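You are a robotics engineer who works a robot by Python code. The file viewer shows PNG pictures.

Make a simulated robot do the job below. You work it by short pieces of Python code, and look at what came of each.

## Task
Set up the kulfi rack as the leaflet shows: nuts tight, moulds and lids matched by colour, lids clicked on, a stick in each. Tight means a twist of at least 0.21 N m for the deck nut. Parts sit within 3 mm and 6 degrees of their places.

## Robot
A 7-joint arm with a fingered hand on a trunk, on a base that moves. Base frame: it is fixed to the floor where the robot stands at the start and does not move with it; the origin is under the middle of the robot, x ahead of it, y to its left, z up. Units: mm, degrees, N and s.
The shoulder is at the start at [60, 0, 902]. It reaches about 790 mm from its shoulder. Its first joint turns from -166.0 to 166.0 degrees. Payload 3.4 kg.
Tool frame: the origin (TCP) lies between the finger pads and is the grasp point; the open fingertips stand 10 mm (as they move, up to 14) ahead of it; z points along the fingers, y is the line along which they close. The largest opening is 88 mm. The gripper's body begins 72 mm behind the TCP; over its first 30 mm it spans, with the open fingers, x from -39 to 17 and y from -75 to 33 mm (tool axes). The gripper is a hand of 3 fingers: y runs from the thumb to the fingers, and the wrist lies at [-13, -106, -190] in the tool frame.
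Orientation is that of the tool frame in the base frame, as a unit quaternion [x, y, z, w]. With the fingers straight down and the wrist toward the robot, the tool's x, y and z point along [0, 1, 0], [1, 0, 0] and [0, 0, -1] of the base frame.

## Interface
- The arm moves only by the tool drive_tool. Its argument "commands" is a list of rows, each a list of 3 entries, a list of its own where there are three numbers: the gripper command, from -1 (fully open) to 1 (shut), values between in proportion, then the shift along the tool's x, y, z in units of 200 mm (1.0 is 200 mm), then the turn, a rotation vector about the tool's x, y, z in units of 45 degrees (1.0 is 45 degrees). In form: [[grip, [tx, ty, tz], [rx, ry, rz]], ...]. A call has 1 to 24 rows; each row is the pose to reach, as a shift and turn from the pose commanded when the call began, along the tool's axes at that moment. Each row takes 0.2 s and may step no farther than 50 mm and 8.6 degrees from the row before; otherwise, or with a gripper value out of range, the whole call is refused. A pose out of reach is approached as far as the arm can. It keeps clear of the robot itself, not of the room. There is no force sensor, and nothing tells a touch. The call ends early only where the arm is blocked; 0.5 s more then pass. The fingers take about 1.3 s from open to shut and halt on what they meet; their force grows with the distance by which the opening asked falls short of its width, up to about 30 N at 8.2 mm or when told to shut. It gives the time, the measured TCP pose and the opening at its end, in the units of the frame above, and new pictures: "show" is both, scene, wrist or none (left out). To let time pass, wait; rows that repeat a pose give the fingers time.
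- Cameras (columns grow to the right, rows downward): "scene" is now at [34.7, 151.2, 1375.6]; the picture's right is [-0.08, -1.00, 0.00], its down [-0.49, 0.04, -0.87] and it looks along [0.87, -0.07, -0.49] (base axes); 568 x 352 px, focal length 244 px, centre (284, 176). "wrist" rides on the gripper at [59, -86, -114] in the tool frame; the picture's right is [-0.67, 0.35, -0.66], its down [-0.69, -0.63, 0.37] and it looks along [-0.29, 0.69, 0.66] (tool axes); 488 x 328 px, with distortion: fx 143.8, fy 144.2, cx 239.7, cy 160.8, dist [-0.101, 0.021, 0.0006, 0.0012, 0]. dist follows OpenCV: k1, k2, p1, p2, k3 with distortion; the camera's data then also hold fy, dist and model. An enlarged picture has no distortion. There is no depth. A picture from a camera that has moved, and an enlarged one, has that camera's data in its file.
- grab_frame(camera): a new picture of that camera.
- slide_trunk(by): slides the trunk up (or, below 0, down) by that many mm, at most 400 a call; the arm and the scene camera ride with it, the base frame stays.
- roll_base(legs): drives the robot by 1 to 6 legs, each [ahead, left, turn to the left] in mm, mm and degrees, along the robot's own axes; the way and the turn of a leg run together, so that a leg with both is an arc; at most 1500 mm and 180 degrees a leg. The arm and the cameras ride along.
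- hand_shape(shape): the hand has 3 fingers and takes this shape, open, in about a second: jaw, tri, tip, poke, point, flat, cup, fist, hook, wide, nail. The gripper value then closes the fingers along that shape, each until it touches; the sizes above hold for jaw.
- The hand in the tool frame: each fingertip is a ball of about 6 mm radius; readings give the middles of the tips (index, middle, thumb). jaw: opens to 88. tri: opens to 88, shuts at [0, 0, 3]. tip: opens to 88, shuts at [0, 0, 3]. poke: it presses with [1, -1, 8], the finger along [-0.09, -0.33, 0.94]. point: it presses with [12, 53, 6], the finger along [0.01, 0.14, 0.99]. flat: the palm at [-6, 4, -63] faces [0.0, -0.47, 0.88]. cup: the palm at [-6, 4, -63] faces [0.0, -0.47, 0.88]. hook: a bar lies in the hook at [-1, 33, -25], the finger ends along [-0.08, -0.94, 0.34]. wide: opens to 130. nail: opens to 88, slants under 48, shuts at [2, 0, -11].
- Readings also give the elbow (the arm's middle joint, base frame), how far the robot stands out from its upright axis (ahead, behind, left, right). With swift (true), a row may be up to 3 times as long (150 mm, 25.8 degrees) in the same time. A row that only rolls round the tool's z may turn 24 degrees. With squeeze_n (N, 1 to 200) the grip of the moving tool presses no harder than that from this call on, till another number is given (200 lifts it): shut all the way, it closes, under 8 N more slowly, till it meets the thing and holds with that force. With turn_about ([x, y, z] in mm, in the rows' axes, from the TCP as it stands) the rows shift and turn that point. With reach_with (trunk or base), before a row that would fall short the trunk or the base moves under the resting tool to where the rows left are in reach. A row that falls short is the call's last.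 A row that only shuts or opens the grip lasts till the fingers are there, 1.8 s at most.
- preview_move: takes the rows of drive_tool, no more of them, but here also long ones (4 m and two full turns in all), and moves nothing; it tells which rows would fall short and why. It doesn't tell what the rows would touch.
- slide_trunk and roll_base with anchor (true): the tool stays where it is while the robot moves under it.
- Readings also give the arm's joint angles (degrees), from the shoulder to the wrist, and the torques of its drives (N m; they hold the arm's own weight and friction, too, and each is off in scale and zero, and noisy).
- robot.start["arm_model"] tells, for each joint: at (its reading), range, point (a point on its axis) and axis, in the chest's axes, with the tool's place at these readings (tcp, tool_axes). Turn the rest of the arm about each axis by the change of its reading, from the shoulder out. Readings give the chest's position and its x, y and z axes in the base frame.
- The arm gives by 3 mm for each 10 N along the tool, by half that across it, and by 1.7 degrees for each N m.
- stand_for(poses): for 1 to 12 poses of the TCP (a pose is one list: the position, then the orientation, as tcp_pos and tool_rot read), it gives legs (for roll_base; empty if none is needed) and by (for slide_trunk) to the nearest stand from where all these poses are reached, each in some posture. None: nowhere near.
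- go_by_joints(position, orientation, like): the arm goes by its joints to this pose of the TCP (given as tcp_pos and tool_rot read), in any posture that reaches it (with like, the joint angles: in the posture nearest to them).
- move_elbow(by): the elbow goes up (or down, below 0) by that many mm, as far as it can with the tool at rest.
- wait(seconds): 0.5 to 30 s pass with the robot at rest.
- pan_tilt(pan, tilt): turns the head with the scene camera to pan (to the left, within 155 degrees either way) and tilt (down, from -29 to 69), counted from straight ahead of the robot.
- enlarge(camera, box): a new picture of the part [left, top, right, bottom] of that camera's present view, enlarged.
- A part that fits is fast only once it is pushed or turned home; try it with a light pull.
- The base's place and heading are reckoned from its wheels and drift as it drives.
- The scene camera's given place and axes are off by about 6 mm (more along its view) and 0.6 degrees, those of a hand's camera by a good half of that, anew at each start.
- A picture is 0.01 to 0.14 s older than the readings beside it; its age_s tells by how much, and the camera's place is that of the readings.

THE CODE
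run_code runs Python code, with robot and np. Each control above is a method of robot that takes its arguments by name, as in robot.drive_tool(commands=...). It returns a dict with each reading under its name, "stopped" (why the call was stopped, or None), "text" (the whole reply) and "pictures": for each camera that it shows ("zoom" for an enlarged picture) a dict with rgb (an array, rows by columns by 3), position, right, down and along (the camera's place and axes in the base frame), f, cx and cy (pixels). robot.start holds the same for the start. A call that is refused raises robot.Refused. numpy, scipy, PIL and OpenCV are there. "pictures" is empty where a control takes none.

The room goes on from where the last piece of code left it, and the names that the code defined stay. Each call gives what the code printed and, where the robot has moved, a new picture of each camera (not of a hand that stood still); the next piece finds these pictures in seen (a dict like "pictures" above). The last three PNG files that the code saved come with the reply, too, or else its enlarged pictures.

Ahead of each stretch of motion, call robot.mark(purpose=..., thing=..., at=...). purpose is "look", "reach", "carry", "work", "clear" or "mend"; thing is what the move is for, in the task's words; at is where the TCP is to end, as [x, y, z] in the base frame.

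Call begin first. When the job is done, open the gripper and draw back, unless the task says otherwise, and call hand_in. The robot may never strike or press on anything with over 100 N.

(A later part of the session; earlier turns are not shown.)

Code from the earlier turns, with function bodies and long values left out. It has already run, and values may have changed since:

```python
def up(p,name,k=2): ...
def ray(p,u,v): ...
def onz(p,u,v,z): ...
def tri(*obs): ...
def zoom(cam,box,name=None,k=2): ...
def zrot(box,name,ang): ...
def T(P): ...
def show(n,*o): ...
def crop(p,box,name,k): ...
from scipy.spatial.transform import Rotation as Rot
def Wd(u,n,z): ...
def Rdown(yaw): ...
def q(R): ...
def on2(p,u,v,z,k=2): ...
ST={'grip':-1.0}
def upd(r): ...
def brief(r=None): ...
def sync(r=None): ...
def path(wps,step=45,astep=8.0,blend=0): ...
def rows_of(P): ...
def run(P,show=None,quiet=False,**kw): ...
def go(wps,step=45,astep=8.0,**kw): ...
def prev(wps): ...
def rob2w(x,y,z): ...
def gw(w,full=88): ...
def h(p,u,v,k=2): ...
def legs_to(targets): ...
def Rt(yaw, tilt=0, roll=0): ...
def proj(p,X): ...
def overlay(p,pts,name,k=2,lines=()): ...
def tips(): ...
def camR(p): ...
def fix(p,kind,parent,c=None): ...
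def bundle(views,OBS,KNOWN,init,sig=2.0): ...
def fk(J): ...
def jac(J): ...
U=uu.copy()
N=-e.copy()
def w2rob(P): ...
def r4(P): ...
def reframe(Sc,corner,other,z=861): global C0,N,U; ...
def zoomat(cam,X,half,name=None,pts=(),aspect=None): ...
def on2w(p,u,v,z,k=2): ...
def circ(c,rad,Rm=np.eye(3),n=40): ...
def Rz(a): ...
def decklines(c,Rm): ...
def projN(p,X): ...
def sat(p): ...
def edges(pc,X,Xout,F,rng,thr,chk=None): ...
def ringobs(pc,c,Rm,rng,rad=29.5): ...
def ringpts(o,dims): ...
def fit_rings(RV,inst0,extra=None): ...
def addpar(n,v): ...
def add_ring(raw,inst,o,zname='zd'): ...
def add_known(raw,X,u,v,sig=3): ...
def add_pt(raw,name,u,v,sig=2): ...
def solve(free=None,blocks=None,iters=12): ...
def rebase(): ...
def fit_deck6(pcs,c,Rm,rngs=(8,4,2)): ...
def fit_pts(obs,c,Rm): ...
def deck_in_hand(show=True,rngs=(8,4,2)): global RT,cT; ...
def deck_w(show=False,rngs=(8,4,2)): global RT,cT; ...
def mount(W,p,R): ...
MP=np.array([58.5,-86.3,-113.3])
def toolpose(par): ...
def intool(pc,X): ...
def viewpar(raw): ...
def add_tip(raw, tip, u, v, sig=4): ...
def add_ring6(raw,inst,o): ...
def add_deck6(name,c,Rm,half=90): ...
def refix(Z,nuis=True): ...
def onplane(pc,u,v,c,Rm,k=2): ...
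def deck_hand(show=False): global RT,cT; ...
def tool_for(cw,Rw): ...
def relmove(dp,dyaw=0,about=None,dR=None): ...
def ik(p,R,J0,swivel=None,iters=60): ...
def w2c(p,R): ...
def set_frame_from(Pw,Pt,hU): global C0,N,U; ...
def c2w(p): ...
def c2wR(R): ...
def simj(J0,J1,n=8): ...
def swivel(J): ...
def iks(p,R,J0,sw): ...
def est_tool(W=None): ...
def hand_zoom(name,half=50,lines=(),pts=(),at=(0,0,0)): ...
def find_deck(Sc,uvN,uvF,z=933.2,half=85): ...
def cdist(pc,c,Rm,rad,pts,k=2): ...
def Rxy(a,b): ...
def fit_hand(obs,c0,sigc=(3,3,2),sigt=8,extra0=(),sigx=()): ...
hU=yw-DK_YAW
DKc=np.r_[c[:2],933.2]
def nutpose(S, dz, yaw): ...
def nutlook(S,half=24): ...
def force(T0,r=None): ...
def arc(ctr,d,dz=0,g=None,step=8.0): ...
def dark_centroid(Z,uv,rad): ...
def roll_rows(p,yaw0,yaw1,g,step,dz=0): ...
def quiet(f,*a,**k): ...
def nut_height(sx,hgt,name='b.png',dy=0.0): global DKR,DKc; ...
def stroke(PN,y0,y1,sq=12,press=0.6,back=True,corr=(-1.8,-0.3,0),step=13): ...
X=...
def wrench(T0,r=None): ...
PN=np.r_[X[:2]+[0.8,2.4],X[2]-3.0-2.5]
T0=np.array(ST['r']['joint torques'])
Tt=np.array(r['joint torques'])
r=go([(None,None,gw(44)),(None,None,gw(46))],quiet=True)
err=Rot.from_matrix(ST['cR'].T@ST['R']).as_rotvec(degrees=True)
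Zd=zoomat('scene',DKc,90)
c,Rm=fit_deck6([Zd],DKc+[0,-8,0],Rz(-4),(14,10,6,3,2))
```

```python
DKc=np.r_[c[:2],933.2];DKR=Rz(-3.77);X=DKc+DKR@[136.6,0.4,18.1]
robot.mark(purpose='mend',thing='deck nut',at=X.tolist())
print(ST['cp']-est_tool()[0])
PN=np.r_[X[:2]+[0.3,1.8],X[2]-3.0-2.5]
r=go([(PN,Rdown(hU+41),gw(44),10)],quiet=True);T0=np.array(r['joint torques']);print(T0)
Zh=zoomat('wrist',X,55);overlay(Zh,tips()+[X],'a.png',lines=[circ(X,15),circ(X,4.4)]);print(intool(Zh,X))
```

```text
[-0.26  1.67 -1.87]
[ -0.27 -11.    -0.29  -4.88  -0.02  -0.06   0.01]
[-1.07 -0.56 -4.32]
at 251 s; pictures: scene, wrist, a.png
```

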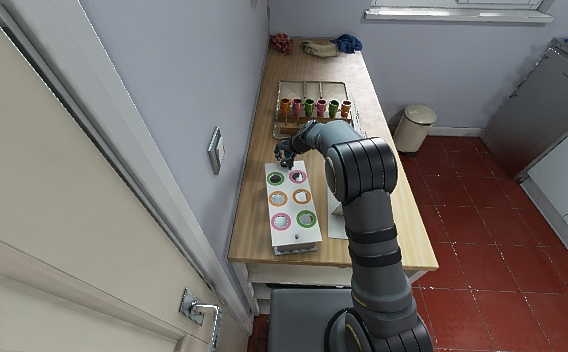

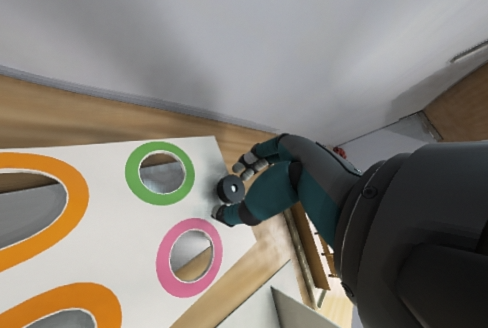

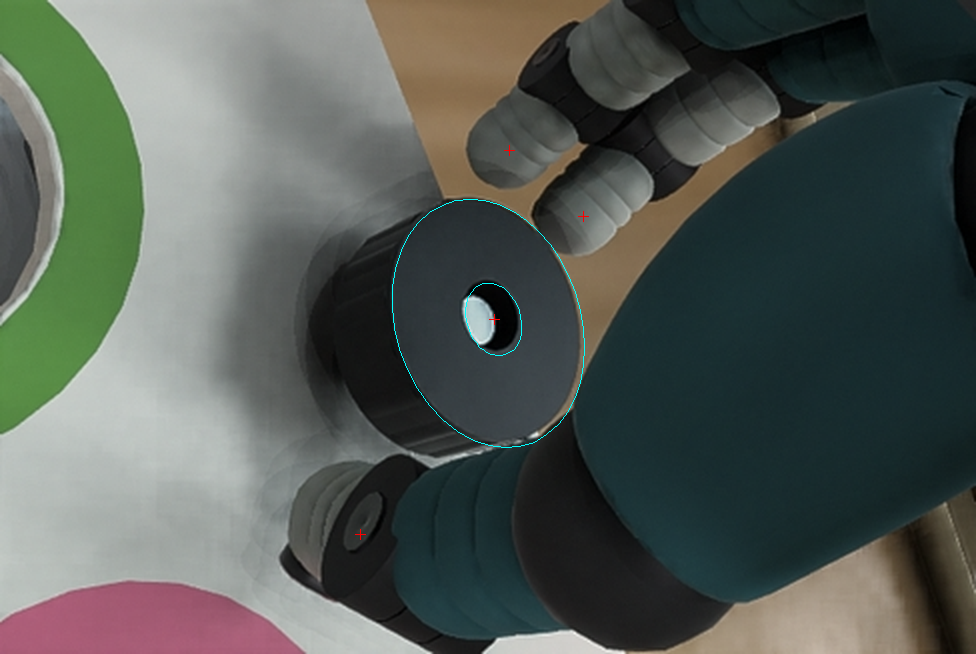

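```python
Zbefore=Zh
r=go([(None,None,1.0)],squeeze_n=22,quiet=True);print(r['grip_width'],r['fingertips'],wrench(T0))
for yv in (35,29,23,18):
    r=go([(PN,Rdown(hU+yv),1.0)],astep=3.1,quiet=True);err=Rot.from_matrix(ST['cR'].T@ST['R']).as_rotvec(degrees=True)
    w=wrench(T0);print(yv,r['grip_width'],r['fingertips'],r['joint torques'][4:],w,err[2])
    if w[5]<-.33: break
Tt=np.array(r['joint torques']);e0=err[2]
r=go([(None,None,gw(44))],quiet=True);err=Rot.from_matrix(ST['cR'].T@ST['R']).as_rotvec(degrees=True)
print(r['joint torques'],'released twist',wrench(Tt),err[2]-e0)
Zh=zoomat('wrist',X,55);overlay(Zh,[],'a.png')
```

```text
22.8 [[4.8, 16.5, 2.9], [-11.1, 16.9, 3.3], [0.0, -17.7, 1.6]] [-0.45  0.11  0.44 -0.01  0.02 -0.03]
35 20.6 [[5.9, 15.8, 2.0], [-10.2, 16.6, 3.6], [-1.6, -16.4, 2.3]] [0.06, -0.39, 0.11] [ 0.85 -0.11  0.77 -0.04 -0.02 -0.16] -0.29169214695793466
29 19.9 [[7.1, 15.5, 3.1], [-10.2, 16.6, 3.6], [-2.2, -16.8, 2.2]] [0.03, -0.61, 0.14] [ 1.54 -0.51  0.86 -0.06 -0.02 -0.22] -0.21646195272788965
23 20.0 [[6.5, 15.7, 2.8], [-9.9, 16.7, 2.9], [-4.6, -16.8, 2.3]] [0.03, -0.91, 0.21] [ 2.94 -1.46  0.39 -0.04  0.   -0.33] -0.5055750610787023
18 19.9 [[5.5, 14.4, 2.8], [-9.9, 16.7, 2.9], [4.1, -14.5, 2.9]] [-0.25, -0.8, 0.04] [ 1.93 -3.89  0.55 -0.02  0.02 -0.19] -0.46908434536106997
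[-0.2, -9.78, -1.29, -4.65, 0.0, -0.37, 0.0] released twist [ 0.69  3.64 -3.25  0.03 -0.03  0.17] 0.5703592189966952
at 258 s; pictures: scene, wrist, a.png
```

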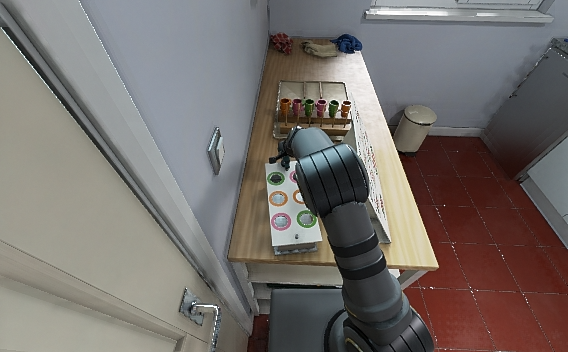

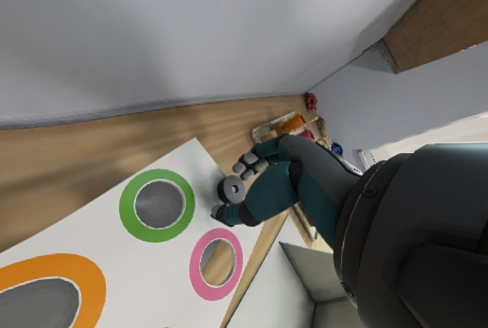

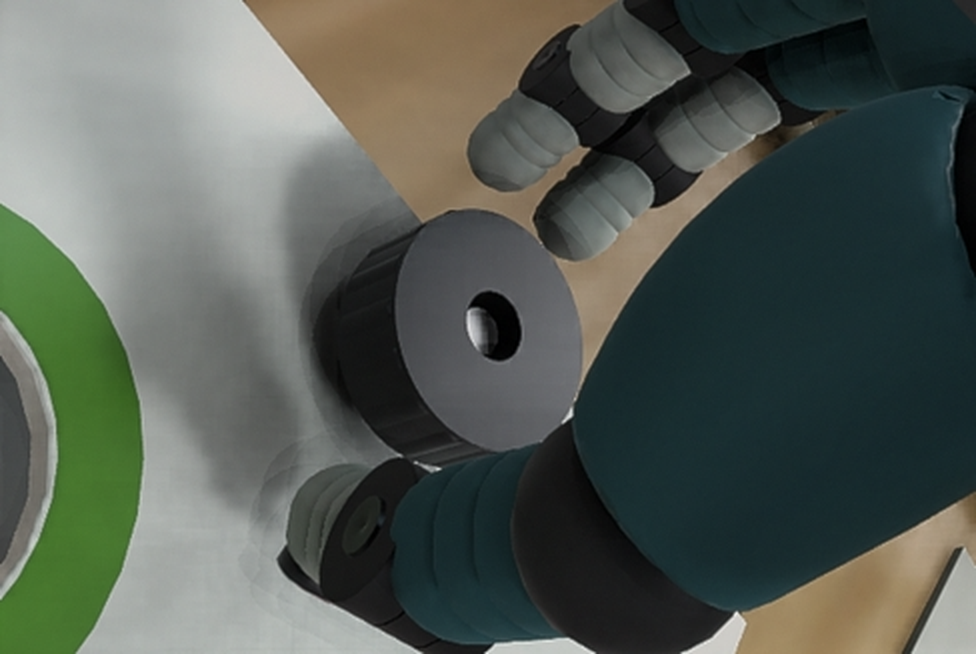

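```python
p0=ST['cp'].copy();hd=ST['r']['robot x, y, heading'][2]
tg=rob2w(400,-90,1180)
robot.mark(purpose='clear',thing='deck nut',at=tg.tolist())
r=go([(p0+[0,0,35],None,None,25),(Wd(270,-455,1100),Rdown(hU+12)),(Wd(190,-370,1185),Rdown(hd)),(tg,Rdown(hd-5))])
Zd=zoomat('scene',DKc,90,'a.png');c,Rm=fit_deck6([Zd],DKc,DKR,(10,6,3,2));yw=Rot.from_matrix(Rm).as_euler('ZYX',degrees=True)[0]
DK_T=tuple(T(c)[:2]);DK_YAW=yw-hU;print(DK_T,DK_YAW)
L=legs_to([(-400,400,hU+39),(700,305,hU+90)]);print(L)
robot.mark(purpose='reach',thing='deck nut',at=Wd(607,-359,880).tolist())
r=robot.roll_base(legs=L);sync(r);brief();print(r['robot x, y, heading'],T(np.r_[r['robot x, y, heading'][:2],0]))
S14=r['pictures']['scene'];up(S14,'b.png')
```

```text
t 260.8 tcp [387.2, -123.3, 1182.2] tab [ 131.44 -204.53 1182.2 ] w 43.5 stop None J [-57.4, -44.7, -49.3, 117.6, -46.1, 59.9, 23.2]
["joints allow a turn about the tool's z of: [140.0, -120.0]"]
n [277] rms 0.1227553913945106 c [481.3   88.85 933.48] ypr [-4.09 -0.03  0.01]
(np.float64(174.9472308518701), np.float64(-432.4999291357835)) 9.028108686889261
[[-367.7, -599.8, 36.6], [578.2, -984.1, 51.0]]
t 269.9 tcp [1002.7, -387.9, 1183.2] tab [ 790.93  -86.51 1183.2 ] w 43.5 stop None J [-57.4, -44.5, -49.4, 117.5, -46.0, 59.9, 23.2]
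['cut short: leg 2']
[817.4, -752.6, 75.4] [693.23 310.73   0.  ]
at 270 s; pictures: scene, wrist, a.png, b.png
```

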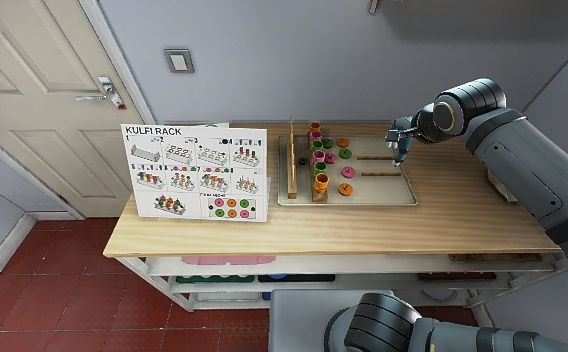

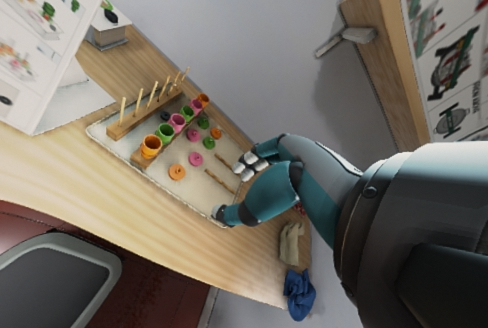

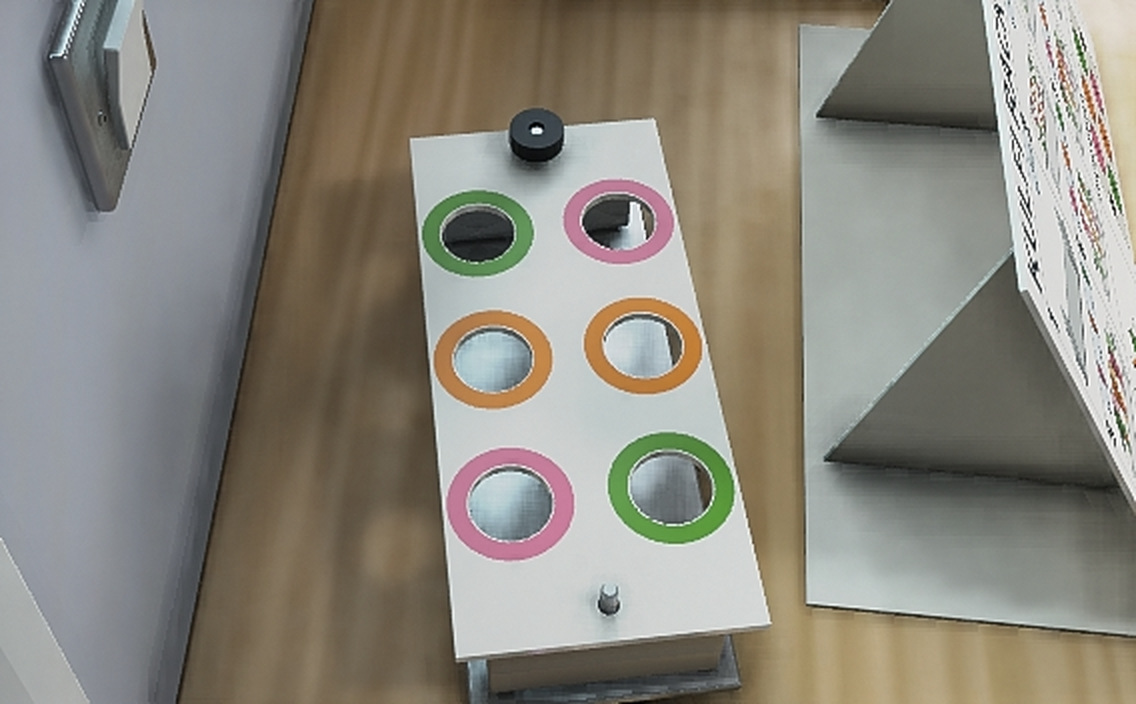

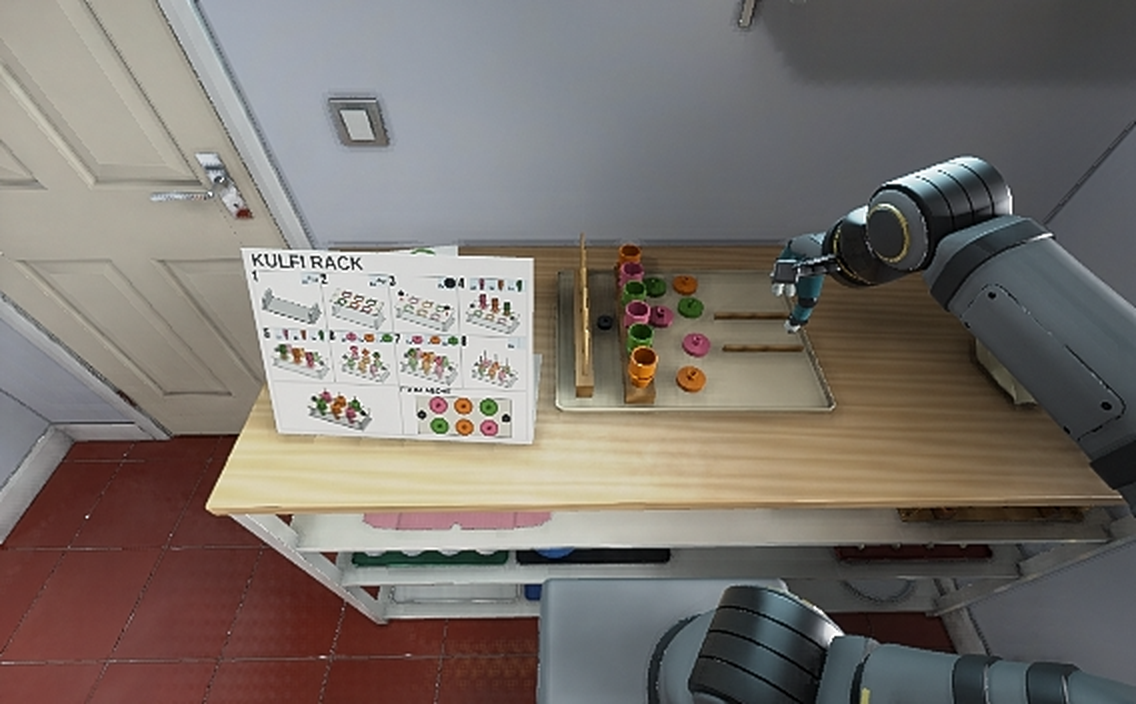

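```python
S14c=fix(S14,'scene',S14);reframe(S14c,(103.5,253.5),(500,251.5),864)
hU=np.degrees(np.arctan2(U[1],U[0]));hF=hU+90
L=legs_to([(690,275,ST['r']['robot x, y, heading'][2])]);print(L)
r=robot.roll_base(legs=L);sync(r);brief()
pts=[Wd(607.5,-358.6,883.5),Wd(563,-214.5,1009),Wd(563,-264.7,1009),Wd(657,-259.8,959.4),Wd(657.4,-313,959.4),Wd(657.2,-367.8,959.4)]
Za=zoomat('scene',Wd(610,-320,900),62,'a.png',pts);Zb=zoomat('wrist',Wd(620,-310,920),62,'b.png',pts)
```

```text
frame [ 225.99 -290.21    0.  ] -14.367142968107034 robot [687.65 301.18   0.  ] 89.76714296810704
[[26.2, -2.2, 0.0]]
t 270.9 tcp [1011.6, -366.0, 1183.3] tab [ 779.84 -121.52 1183.3 ] w 43.5 stop None J [-57.4, -44.5, -49.4, 117.5, -46.0, 59.9, 23.2]
at 271 s; pictures: scene, wrist, a.png, b.png
```

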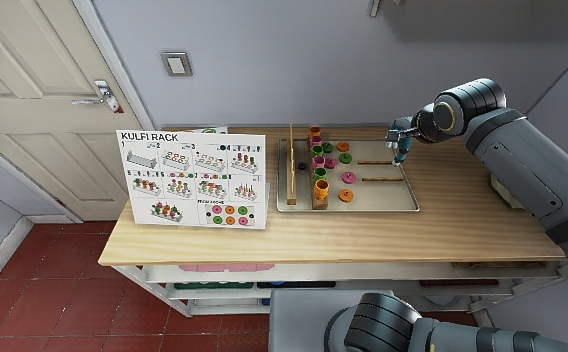

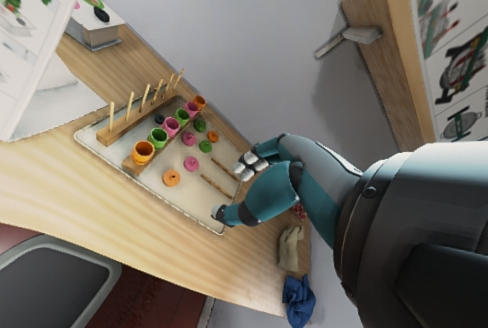

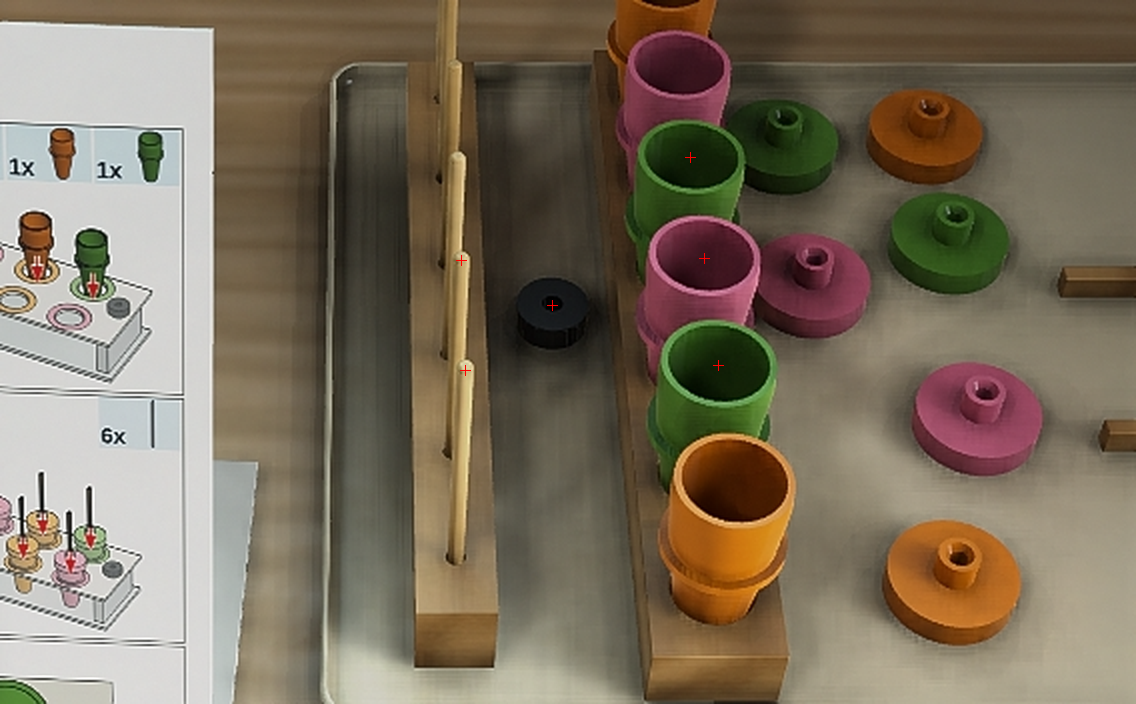

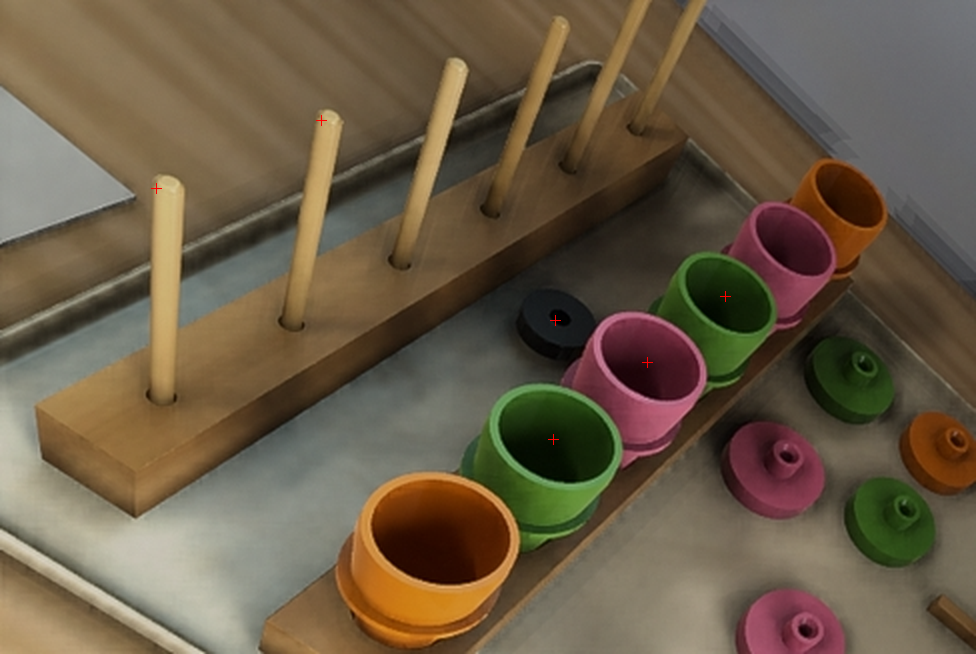

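```python
N2=show('nut2',h(Za,553,303),h(Zb,560,318));s1=show('st1',h(Za,465,365),h(Zb,168,183));s2=show('st2',h(Za,461,256),h(Zb,328,117));m3=show('m3',h(Za,704,254),h(Zb,649,359));m2=show('m2',h(Za,718,361),h(Zb,555,435))
tn=T(N2)
def tipspose(u,n,z,tilt,w):
    R=Rt(hF,tilt);off=np.array([-1.7,w/2+6,2.6]);return Wd(u,n,z)-R@off,R
TL=-24;uu_=tn[0]-0.8
wps=[(*tipspose(uu_+25,-300,1085,-15,88),-1.0),(*tipspose(uu_,tn[1]-31,990,TL,88),-1.0,35),(*tipspose(uu_,tn[1]-31,925,TL,88),-1.0,25)]
w2=[(*tipspose(uu_,tn[1]-31,876,TL,88),-1.0,15),(*tipspose(uu_,-240-19,876,TL,88),-1.0,15)]
prev(wps+w2)
for p,R,*_ in wps+w2: print(T(p),'cam',T(p+R@MP),'wr',T(p+R@[-13,-106,-190]))
```

```text
nut2 [904.25 -91.15 882.97] tab [ 607.65 -361.13  882.97] [0.3, 0.3]
st1 [ 825.2  -218.79 1008.65] tab [ 562.74 -217.87 1008.65] [0.3, 0.3]
st2 [ 837.57 -171.11 1008.99] tab [ 562.9  -267.14 1008.99] [0.0, 0.0]
m3 [ 940.29 -149.32  961.1 ] tab [ 657.   -313.73  961.1 ] [0.0, 0.0]
m2 [ 926.57 -201.25  961.77] tab [ 656.6  -260.02  961.77] [0.1, 0.1]
every row is in reach
fingertips at the last pose, as now bent (base frame): [[867.0, -205.0, 886.0], [881.0, -209.0, 885.0], [859.0, -257.0, 910.0]]
[ 630.15 -252.38 1100.45] cam [ 571.65 -198.34 1232.23] wr [ 643.15 -199.16 1311.41]
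[ 605.15 -347.51 1012.71] cam [ 546.65 -314.76 1151.32] wr [ 618.15 -327.96 1229.4 ]
[ 605.15 -347.51  947.71] cam [ 546.65 -314.76 1086.32] wr [ 618.15 -327.96 1164.4 ]
[ 605.15 -347.51  898.71] cam [ 546.65 -314.76 1037.32] wr [ 618.15 -327.96 1115.4 ]
[ 605.15 -214.38  898.71] cam [ 546.65 -181.62 1037.32] wr [ 618.15 -194.82 1115.4 ]
at 271 s; pictures: scene, wrist
```

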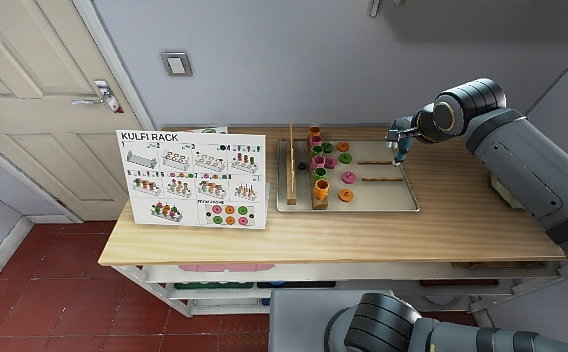

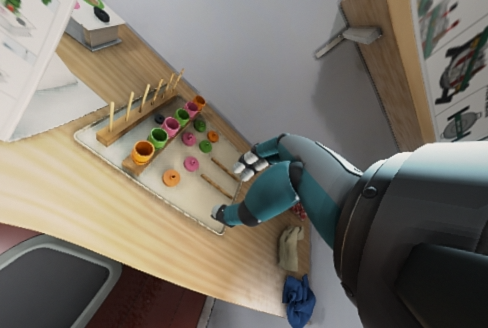

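```python
robot.mark(purpose='reach',thing='deck nut',at=w2[0][0].tolist())
r=go(wps);print(r['fingertips'],T(r['elbow']),ST['cp']-est_tool()[0],[T(t) for t in tips()])
Za=zoomat('scene',Wd(607,-340,950),50,'a.png',tips());Zb=zoomat('wrist',N2+[0,0,20],75,'b.png',tips()+[N2])
```

```text
t 274.5 tcp [899.0, -100.4, 948.9] tab [ 604.86 -350.87  948.9 ] w 83.3 stop None J [-18.3, 62.8, -26.4, 45.1, 24.2, 63.0, -1.0]
["joints allow a turn about the tool's z of: [30.0, -30.0]"]
[[5.3, 49.4, 3.2], [-10.1, 50.0, 3.5], [0.4, -49.6, 0.8]] [ 628.41  -23.99 1213.4 ] [-0.94 -3.91 -1.68] [array([ 599.55, -394.72,  925.92]), array([ 614.95, -395.16,  925.43]), array([ 604.48, -305.22,  968.3 ])]
at 275 s; pictures: scene, wrist, a.png, b.png
```

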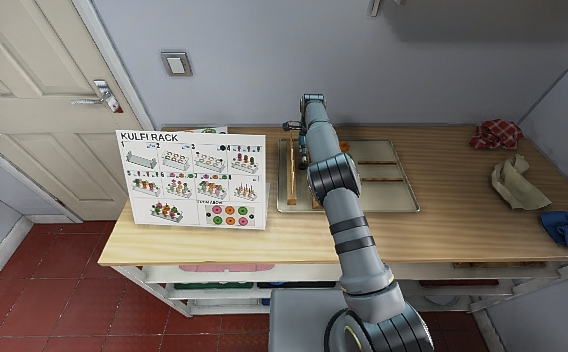

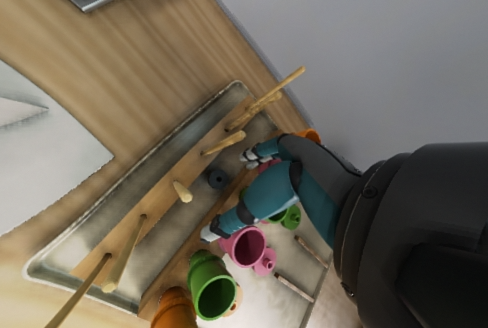

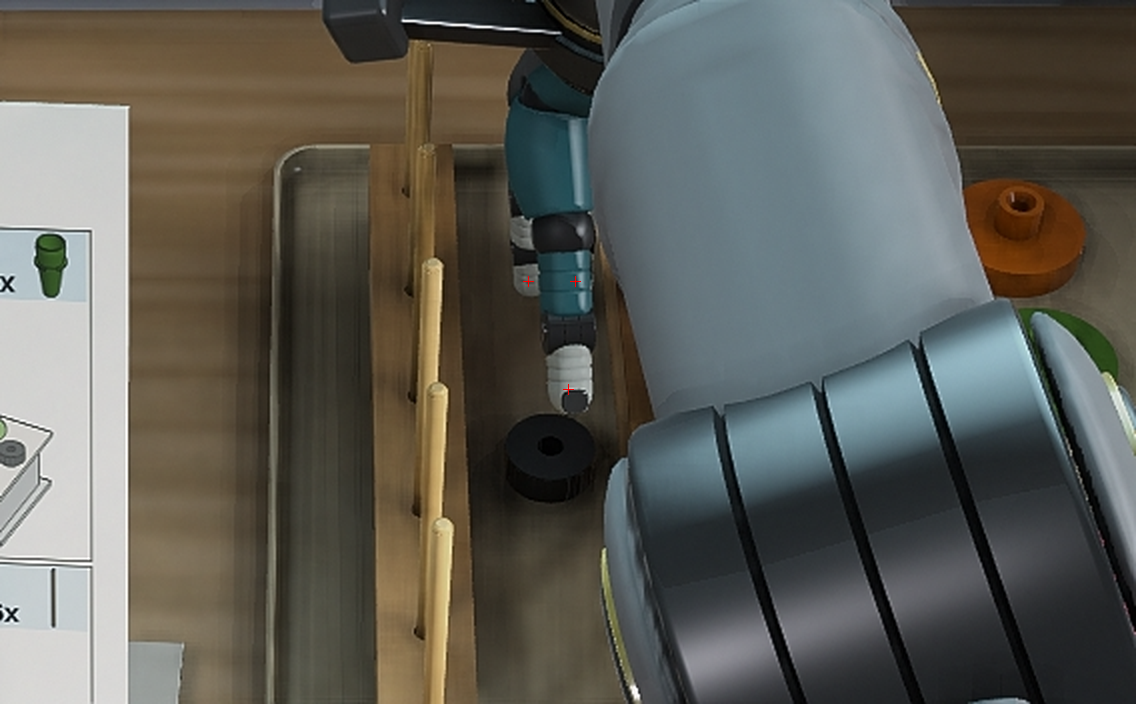

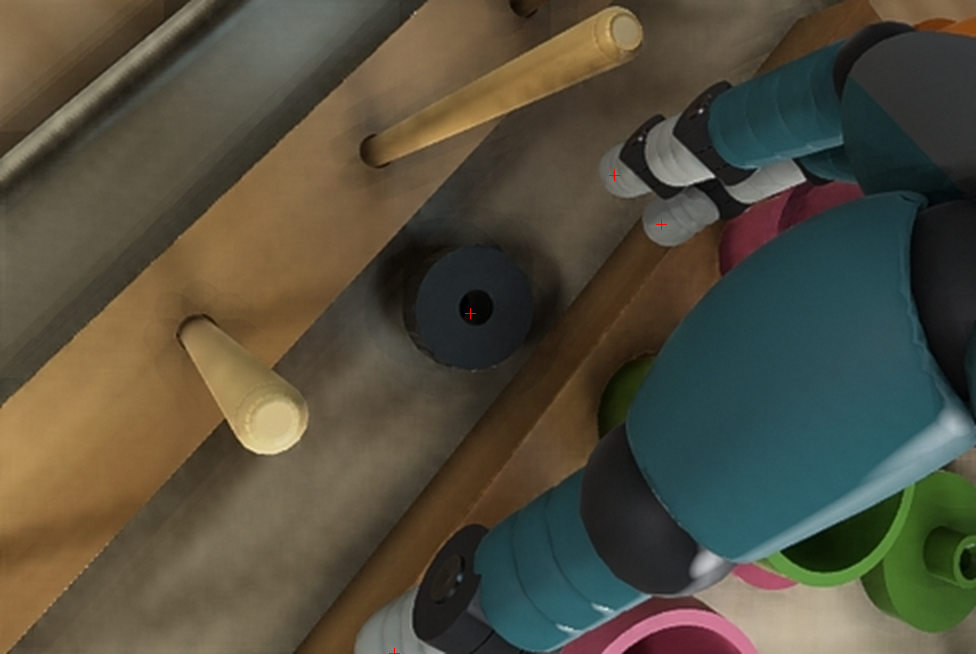

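```python
w2=[(*tipspose(uu_,tn[1]-28,895,TL,88),-1.0,20),(*tipspose(uu_,tn[1]-25,875,TL,88),-1.0,10),(*tipspose(uu_,tn[1]-12,875,TL,88),-1.0,7),(*tipspose(uu_,-256,875,TL,88),-1.0,15)]
robot.mark(purpose='work',thing='deck nut',at=w2[-1][0].tolist())
r=go(w2);print(ST['cp']-est_tool()[0],[T(t) for t in tips()])
Np=Wd(uu_,-240,883)
Zb=zoomat('wrist',Np,60,'a.png',tips()+[Np]);Za=zoomat('scene',Wd(607,-280,950),55,'b.png',tips())
```

```text
t 278.0 tcp [866.0, -233.0, 898.3] tab [ 605.79 -214.23  898.3 ] w 83.3 stop None J [-32.2, 37.6, -26.9, 101.5, 24.8, 33.3, -7.7]
["joints allow a turn about the tool's z of: [110.0, -120.0]"]
[-0.88 -2.67 -0.33] [array([ 600.58, -258.09,  875.32]), array([ 615.98, -258.5 ,  874.83]), array([ 605.32, -168.57,  917.69])]
at 278 s; pictures: scene, wrist, a.png, b.png
```

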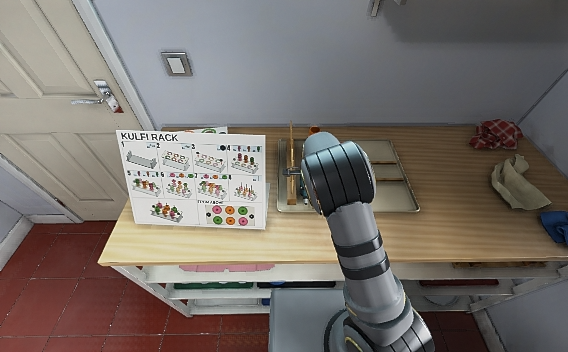

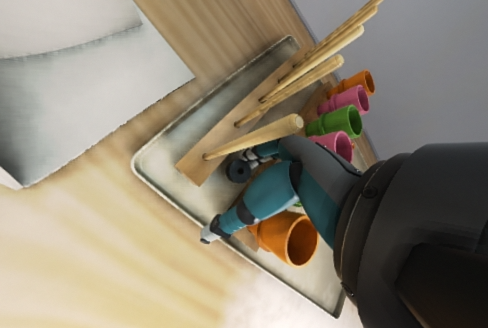

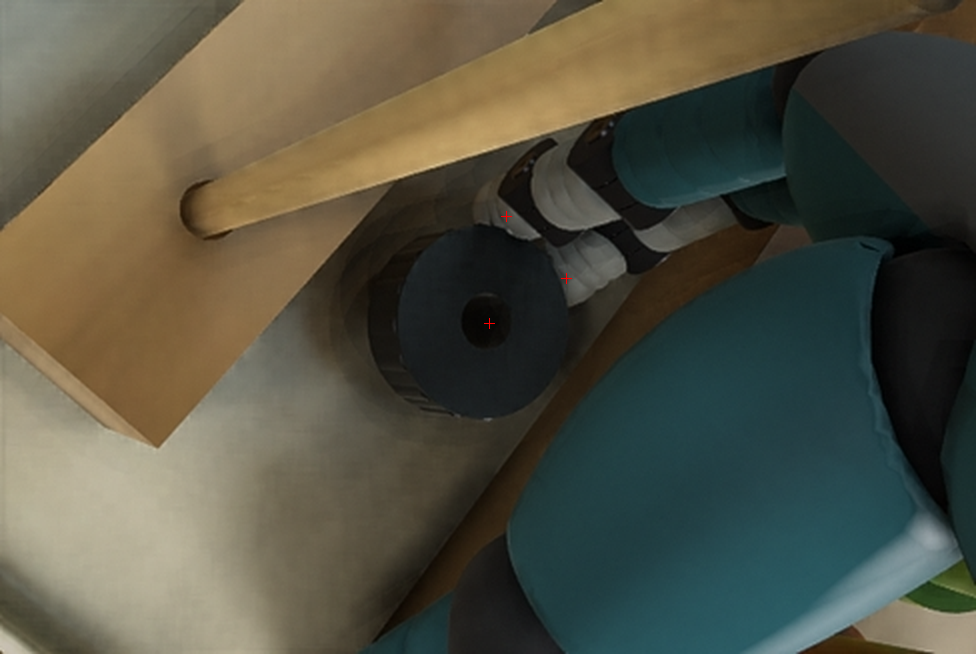

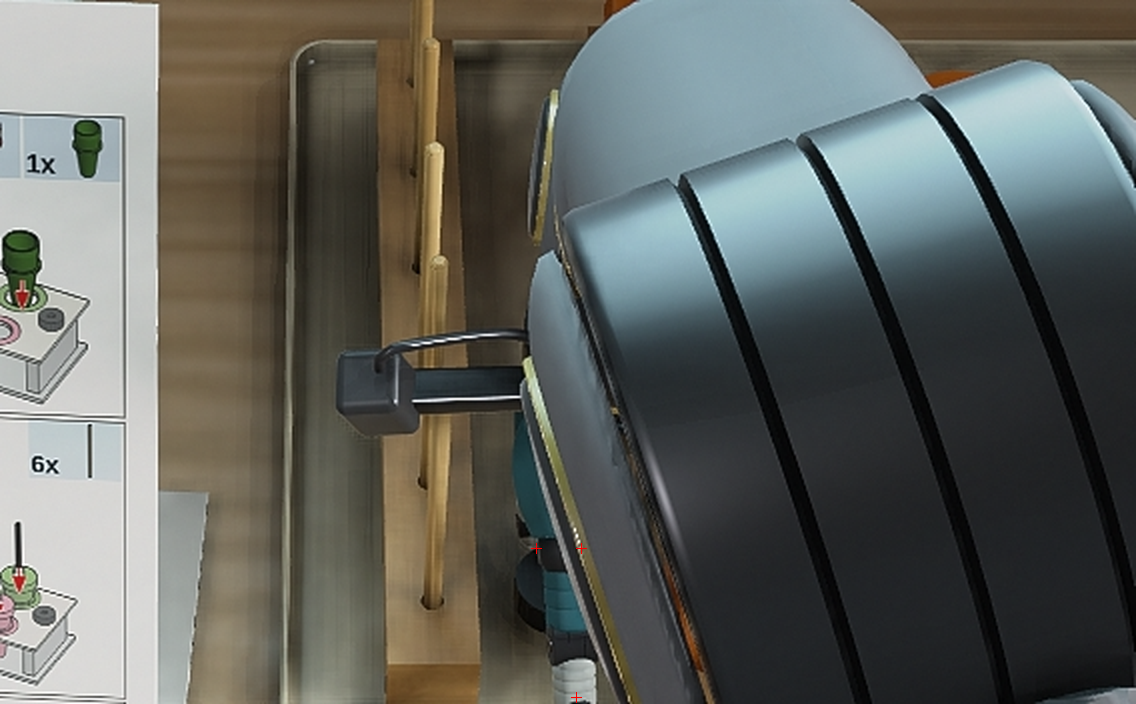

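```python
N2=on2w(Zb,487,320,883.3);print(T(N2))
Rn=Rdown(hF);off=ST['cp']-est_tool()[0];Gn=N2+Rn[:,0]*0.8+[0,0,-2.8]+off*[1,.8,1]
robot.mark(purpose='reach',thing='deck nut',at=Gn.tolist())
r=go([(Gn+N*12+[0,0,10],Rt(hF,-12),-1.0,15),(Gn,Rn,gw(70),10),(Gn,Rn,gw(50))],astep=5)
print('nut in tool',intool(zoomat('wrist',N2,60,'b.png',tips()+[N2]),N2))
```

```text
[ 606.04 -240.08  883.3 ]
t 280.6 tcp [870.4, -208.1, 881.9] tab [ 603.88 -239.44  881.9 ] w 47.3 stop None J [-21.3, 32.9, -10.5, 116.6, 28.9, -5.7, -15.7]
["joints allow a turn about the tool's z of: [170.0, -200.0]"]
nut in tool [-2.12 -0.34 -0.67]
at 281 s; pictures: scene, wrist, b.png
```

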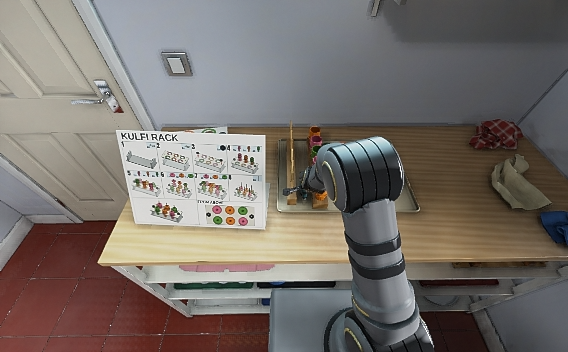

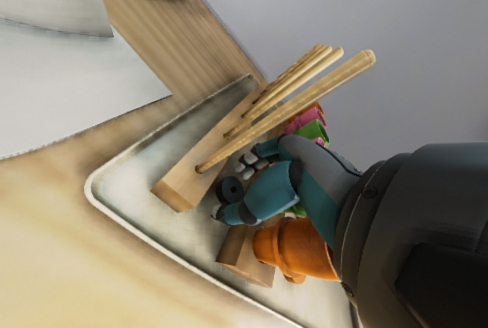

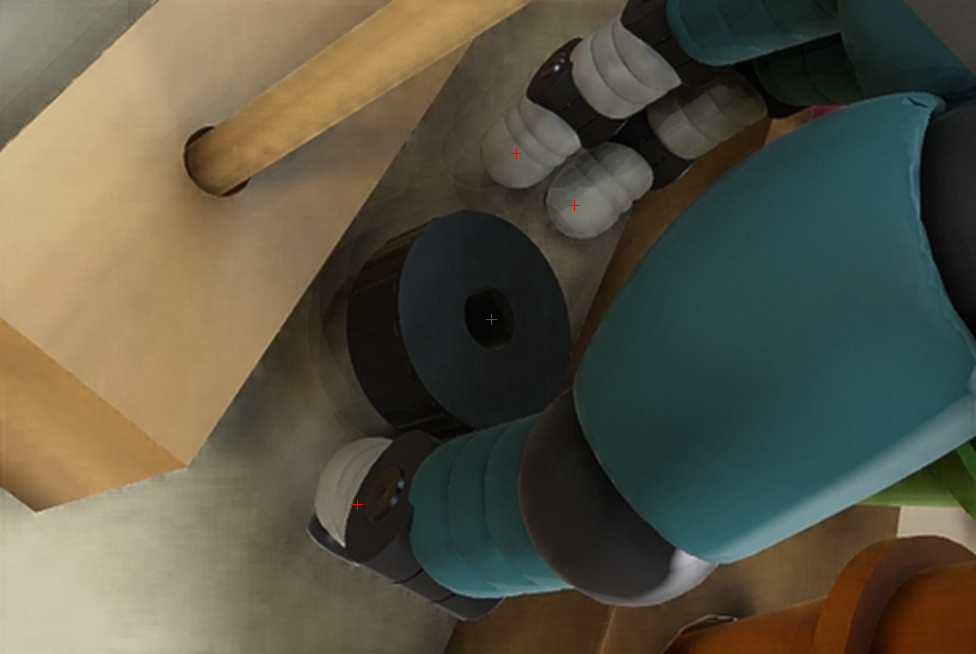

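```python
p1,R1=relmove(U*0.7+[0,0,-1.5]);go([(p1,R1,gw(44)),(p1,R1,1.0)],squeeze_n=10)
tg=rob2w(390,-110,1180)
robot.mark(purpose='carry',thing='deck nut',at=tg.tolist())
p0=ST['cp'].copy()
r=go([(p0+[0,0,20],None,None,10),(p0+[0,0,115]+N*15,None,None,35),(tg,Rdown(hF-8))]);print(r['fingertips'],r['elbow'])
nT=np.array([-1.5,-0.3,-2.0]);Zh=hand_zoom('a.png',lines=[circ(nT,15),circ(nT,4.4),circ(nT+[0,0,12],15)])
def simturn(ru,rn,hd,zc,y0,y1,J0,S=(39.6,-411,950)):
    a=np.radians(hd);A=np.array([[np.cos(a),-np.sin(a),0],[np.sin(a),np.cos(a),0],[0,0,1]]);o=np.array([ru,-rn,zc]);P=np.array([S[0],-S[1],S[2]])
    J=np.array(J0,float);out=[]
    for k,y in enumerate(np.r_[np.linspace(0,y0,6),np.arange(y0,y1-1,-5)]):
        J,e=ik(A.T@(P+[0,0,200*max(0,1-k/5)]-o),A.T@Rdown(y),J,iters=15);f=fk(J);el=A@f[3][3]+o
        if k>=5 and (k-5)%5==0: print('  ',y,J.round(),round(e,1),'el',(el*[1,-1,1]).round())
for ru,rn,zc in [(-400,-275,1117),(-370,-275,967),(-370,-320,967)]:
    print(ru,rn,zc);simturn(ru,rn,2,zc,55,-120,ST['r']['joint angles'])
```

```text
t 282.4 tcp [871.9, -207.9, 881.5] tab [ 605.28 -240.01  881.5 ] w 22.6 stop None J [-20.9, 33.1, -10.1, 116.6, 28.8, -6.0, -15.7]
["joints allow a turn about the tool's z of: [170.0, -200.0]"]
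t 286.4 tcp [1028.4, -375.8, 1179.4] tab [ 798.55 -116.19 1179.4 ] w 21.0 stop None J [-51.8, -43.9, -48.9, 118.6, -44.0, 58.0, 21.1]
["joints allow a turn about the tool's z of: [150.0, -120.0]"]
[[4.9, 13.2, 3.1], [-9.2, 16.3, 2.8], [-0.2, -17.9, 2.5]] [958.8, -784.4, 1322.9]
-400 -275 1117
   55.0 [-125.  -36. -113.  124.  -16.   16.  -39.] 0.0 el [-216. -164. 1320.]
   35.0 [-139.  -20. -126.  130.   -7.    4.  -20.] 0.0 el [-238. -229. 1355.]
   10.0 [-233.  -13. -216.  132.    8.    1.    4.] 0.0 el [-275. -335. 1365.]
   -15.0 [-271.  -34. -251.  129.   22.   13.   28.] 0.0 el [-316. -433. 1327.]
   -40.0 [-276.  -54. -257.  120.   30.   34.   51.] 0.0 el [-335. -493. 1266.]
   -65.0 [-271.  -65. -259.  108.   32.   56.   73.] 0.0 el [-318. -517. 1221.]
   -90.0 [-262.  -71. -259.   95.   34.   76.   92.] 0.0 el [-281. -520. 1195.]
   -115.0 [-252.  -74. -258.   82.   38.   94.  111.] 0.0 el [-237. -510. 1181.]
-370 -275 967
   55.0 [-91. -32. -70. 120. -14.  40. -29.] 0.0 el [-269. -150. 1194.]
   35.0 [-73. -23. -53. 125. -16.  33.  -6.] 0.0 el [-304. -190. 1215.]
   10.0 [-53. -17. -28. 127. -31.  35.  36.] 0.0 el [-323. -230. 1225.]
   -15.0 [-46. -11. -15. 123. -41.  48.  71.] 0.0 el [-314. -258. 1229.]
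   -40.0 [-46.  -2. -11. 115. -41.  64.  94.] 0.0 el [-289. -289. 1229.]
   -65.0 [-46.   8. -11. 104. -35.  80. 112.] 0.0 el [-259. -322. 1221.]
   -90.0 [-45.  17. -14.  92. -26.  93. 127.] 0.0 el [-229. -350. 1206.]
   -115.0 [-42.  26. -17.  80. -15. 105. 142.] 0.0 el [-200. -368. 1188.]
-370 -320 967
   55.0 [-89. -43. -69. 121. -25.  46. -26.] 0.0 el [-275. -152. 1165.]
   35.0 [-75. -33. -58. 127. -25.  37.  -5.] 0.0 el [-310. -193. 1196.]
   10.0 [-54. -23. -36. 130. -32.  35.  29.] 0.0 el [-335. -248. 1218.]
   -15.0 [-44. -16. -20. 128. -42.  45.  65.] 0.0 el [-330. -283. 1226.]
   -40.0 [-42.  -8. -13. 121. -43.  61.  90.] 0.0 el [-305. -314. 1230.]
   -65.0 [-42.   2. -12. 110. -38.  76. 109.] 0.0 el [-273. -346. 1226.]
   -90.0 [-41.  12. -14.  99. -29.  89. 124.] 0.0 el [-240. -374. 1215.]
   -115.0 [-38.  21. -17.  88. -18. 101. 139.] 0.0 el [-210. -393. 1200.]
at 286 s; pictures: scene, wrist, a.png
```

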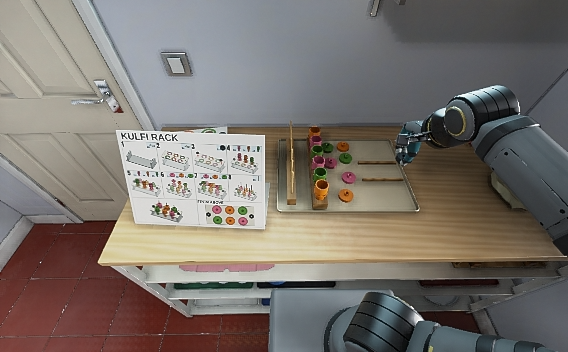

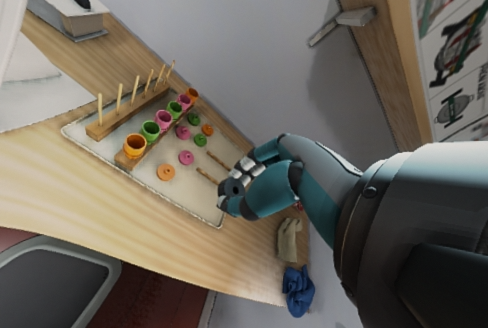

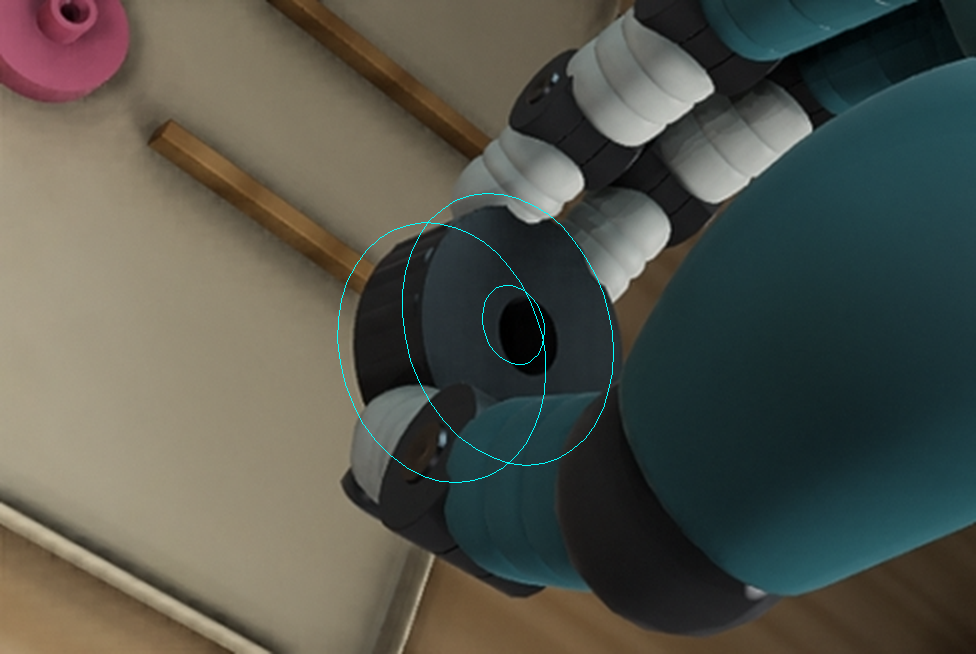

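```python
L=legs_to([(-410,400,hU+38),(-372,-265,hU+2)]);print(L)
robot.mark(purpose='carry',thing='deck nut',at=Wd(40,-411,960).tolist())
r=robot.roll_base(legs=L);sync(r);brief();print(r['robot x, y, heading'],r['fingertips'])
S15=r['pictures']['scene'];up(S15,'a.png')
```

```text
[[-615.5, 963.6, -51.8], [267.5, 622.1, -36.0]]
t 295.6 tcp [311.7, -121.7, 1178.6] tab [  41.21 -184.51 1178.6 ] w 19.8 stop None J [-51.9, -43.7, -49.0, 118.6, -44.0, 57.9, 21.2]
['cut short: leg 1']
[-50.8, 59.7, -11.0] [[4.9, 13.2, 3.1], [-9.2, 16.3, 2.8], [1.5, -17.7, 2.8]]
at 296 s; pictures: scene, wrist, a.png
```

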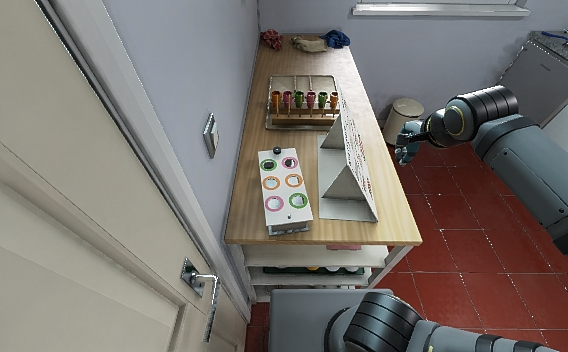

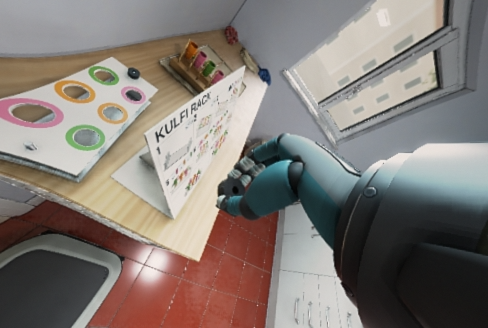

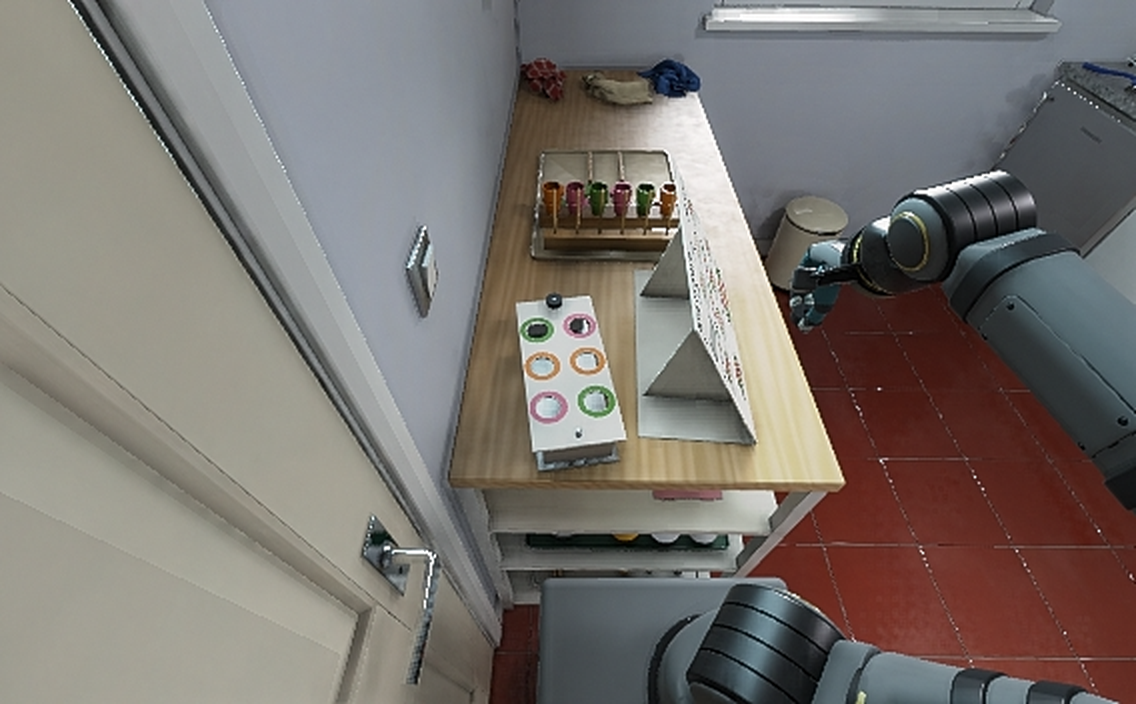

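```python
S15c=fix(S15,'scene',S15)
c,Rm=find_deck(S15c,(289,216.5),(277,152))
yw=Rot.from_matrix(Rm).as_euler('ZYX',degrees=True)[0];hU=yw-DK_YAW
set_frame_from(c,DK_T,hU);DKc=np.r_[c[:2],933.2];DKR=Rz(yw)
SN=DKc+DKR@[-137.2,0,15.3]
ZF=zoomat('scene',SN,20,'c.png',[SN]);print(SN,T(SN))
nT=np.array([-3.7,-0.4,-2.3]);Zh=hand_zoom('a.png',lines=[circ(nT,15),circ(nT,4.4),circ(nT+[0,0,12],15)])
Zs=zoomat('scene',ST['p'],22,'b.png')
```

```text
n [279] rms 0.1194273744708797 c [485.45 115.71 933.29] ypr [-2.77 -0.07  0.03]
robot [-338.51 -268.02    0.  ] 0.7996630537936174
[348.41 122.34 948.5 ] [  39.45 -410.97  948.5 ]
at 296 s; pictures: c.png, a.png, b.png
```

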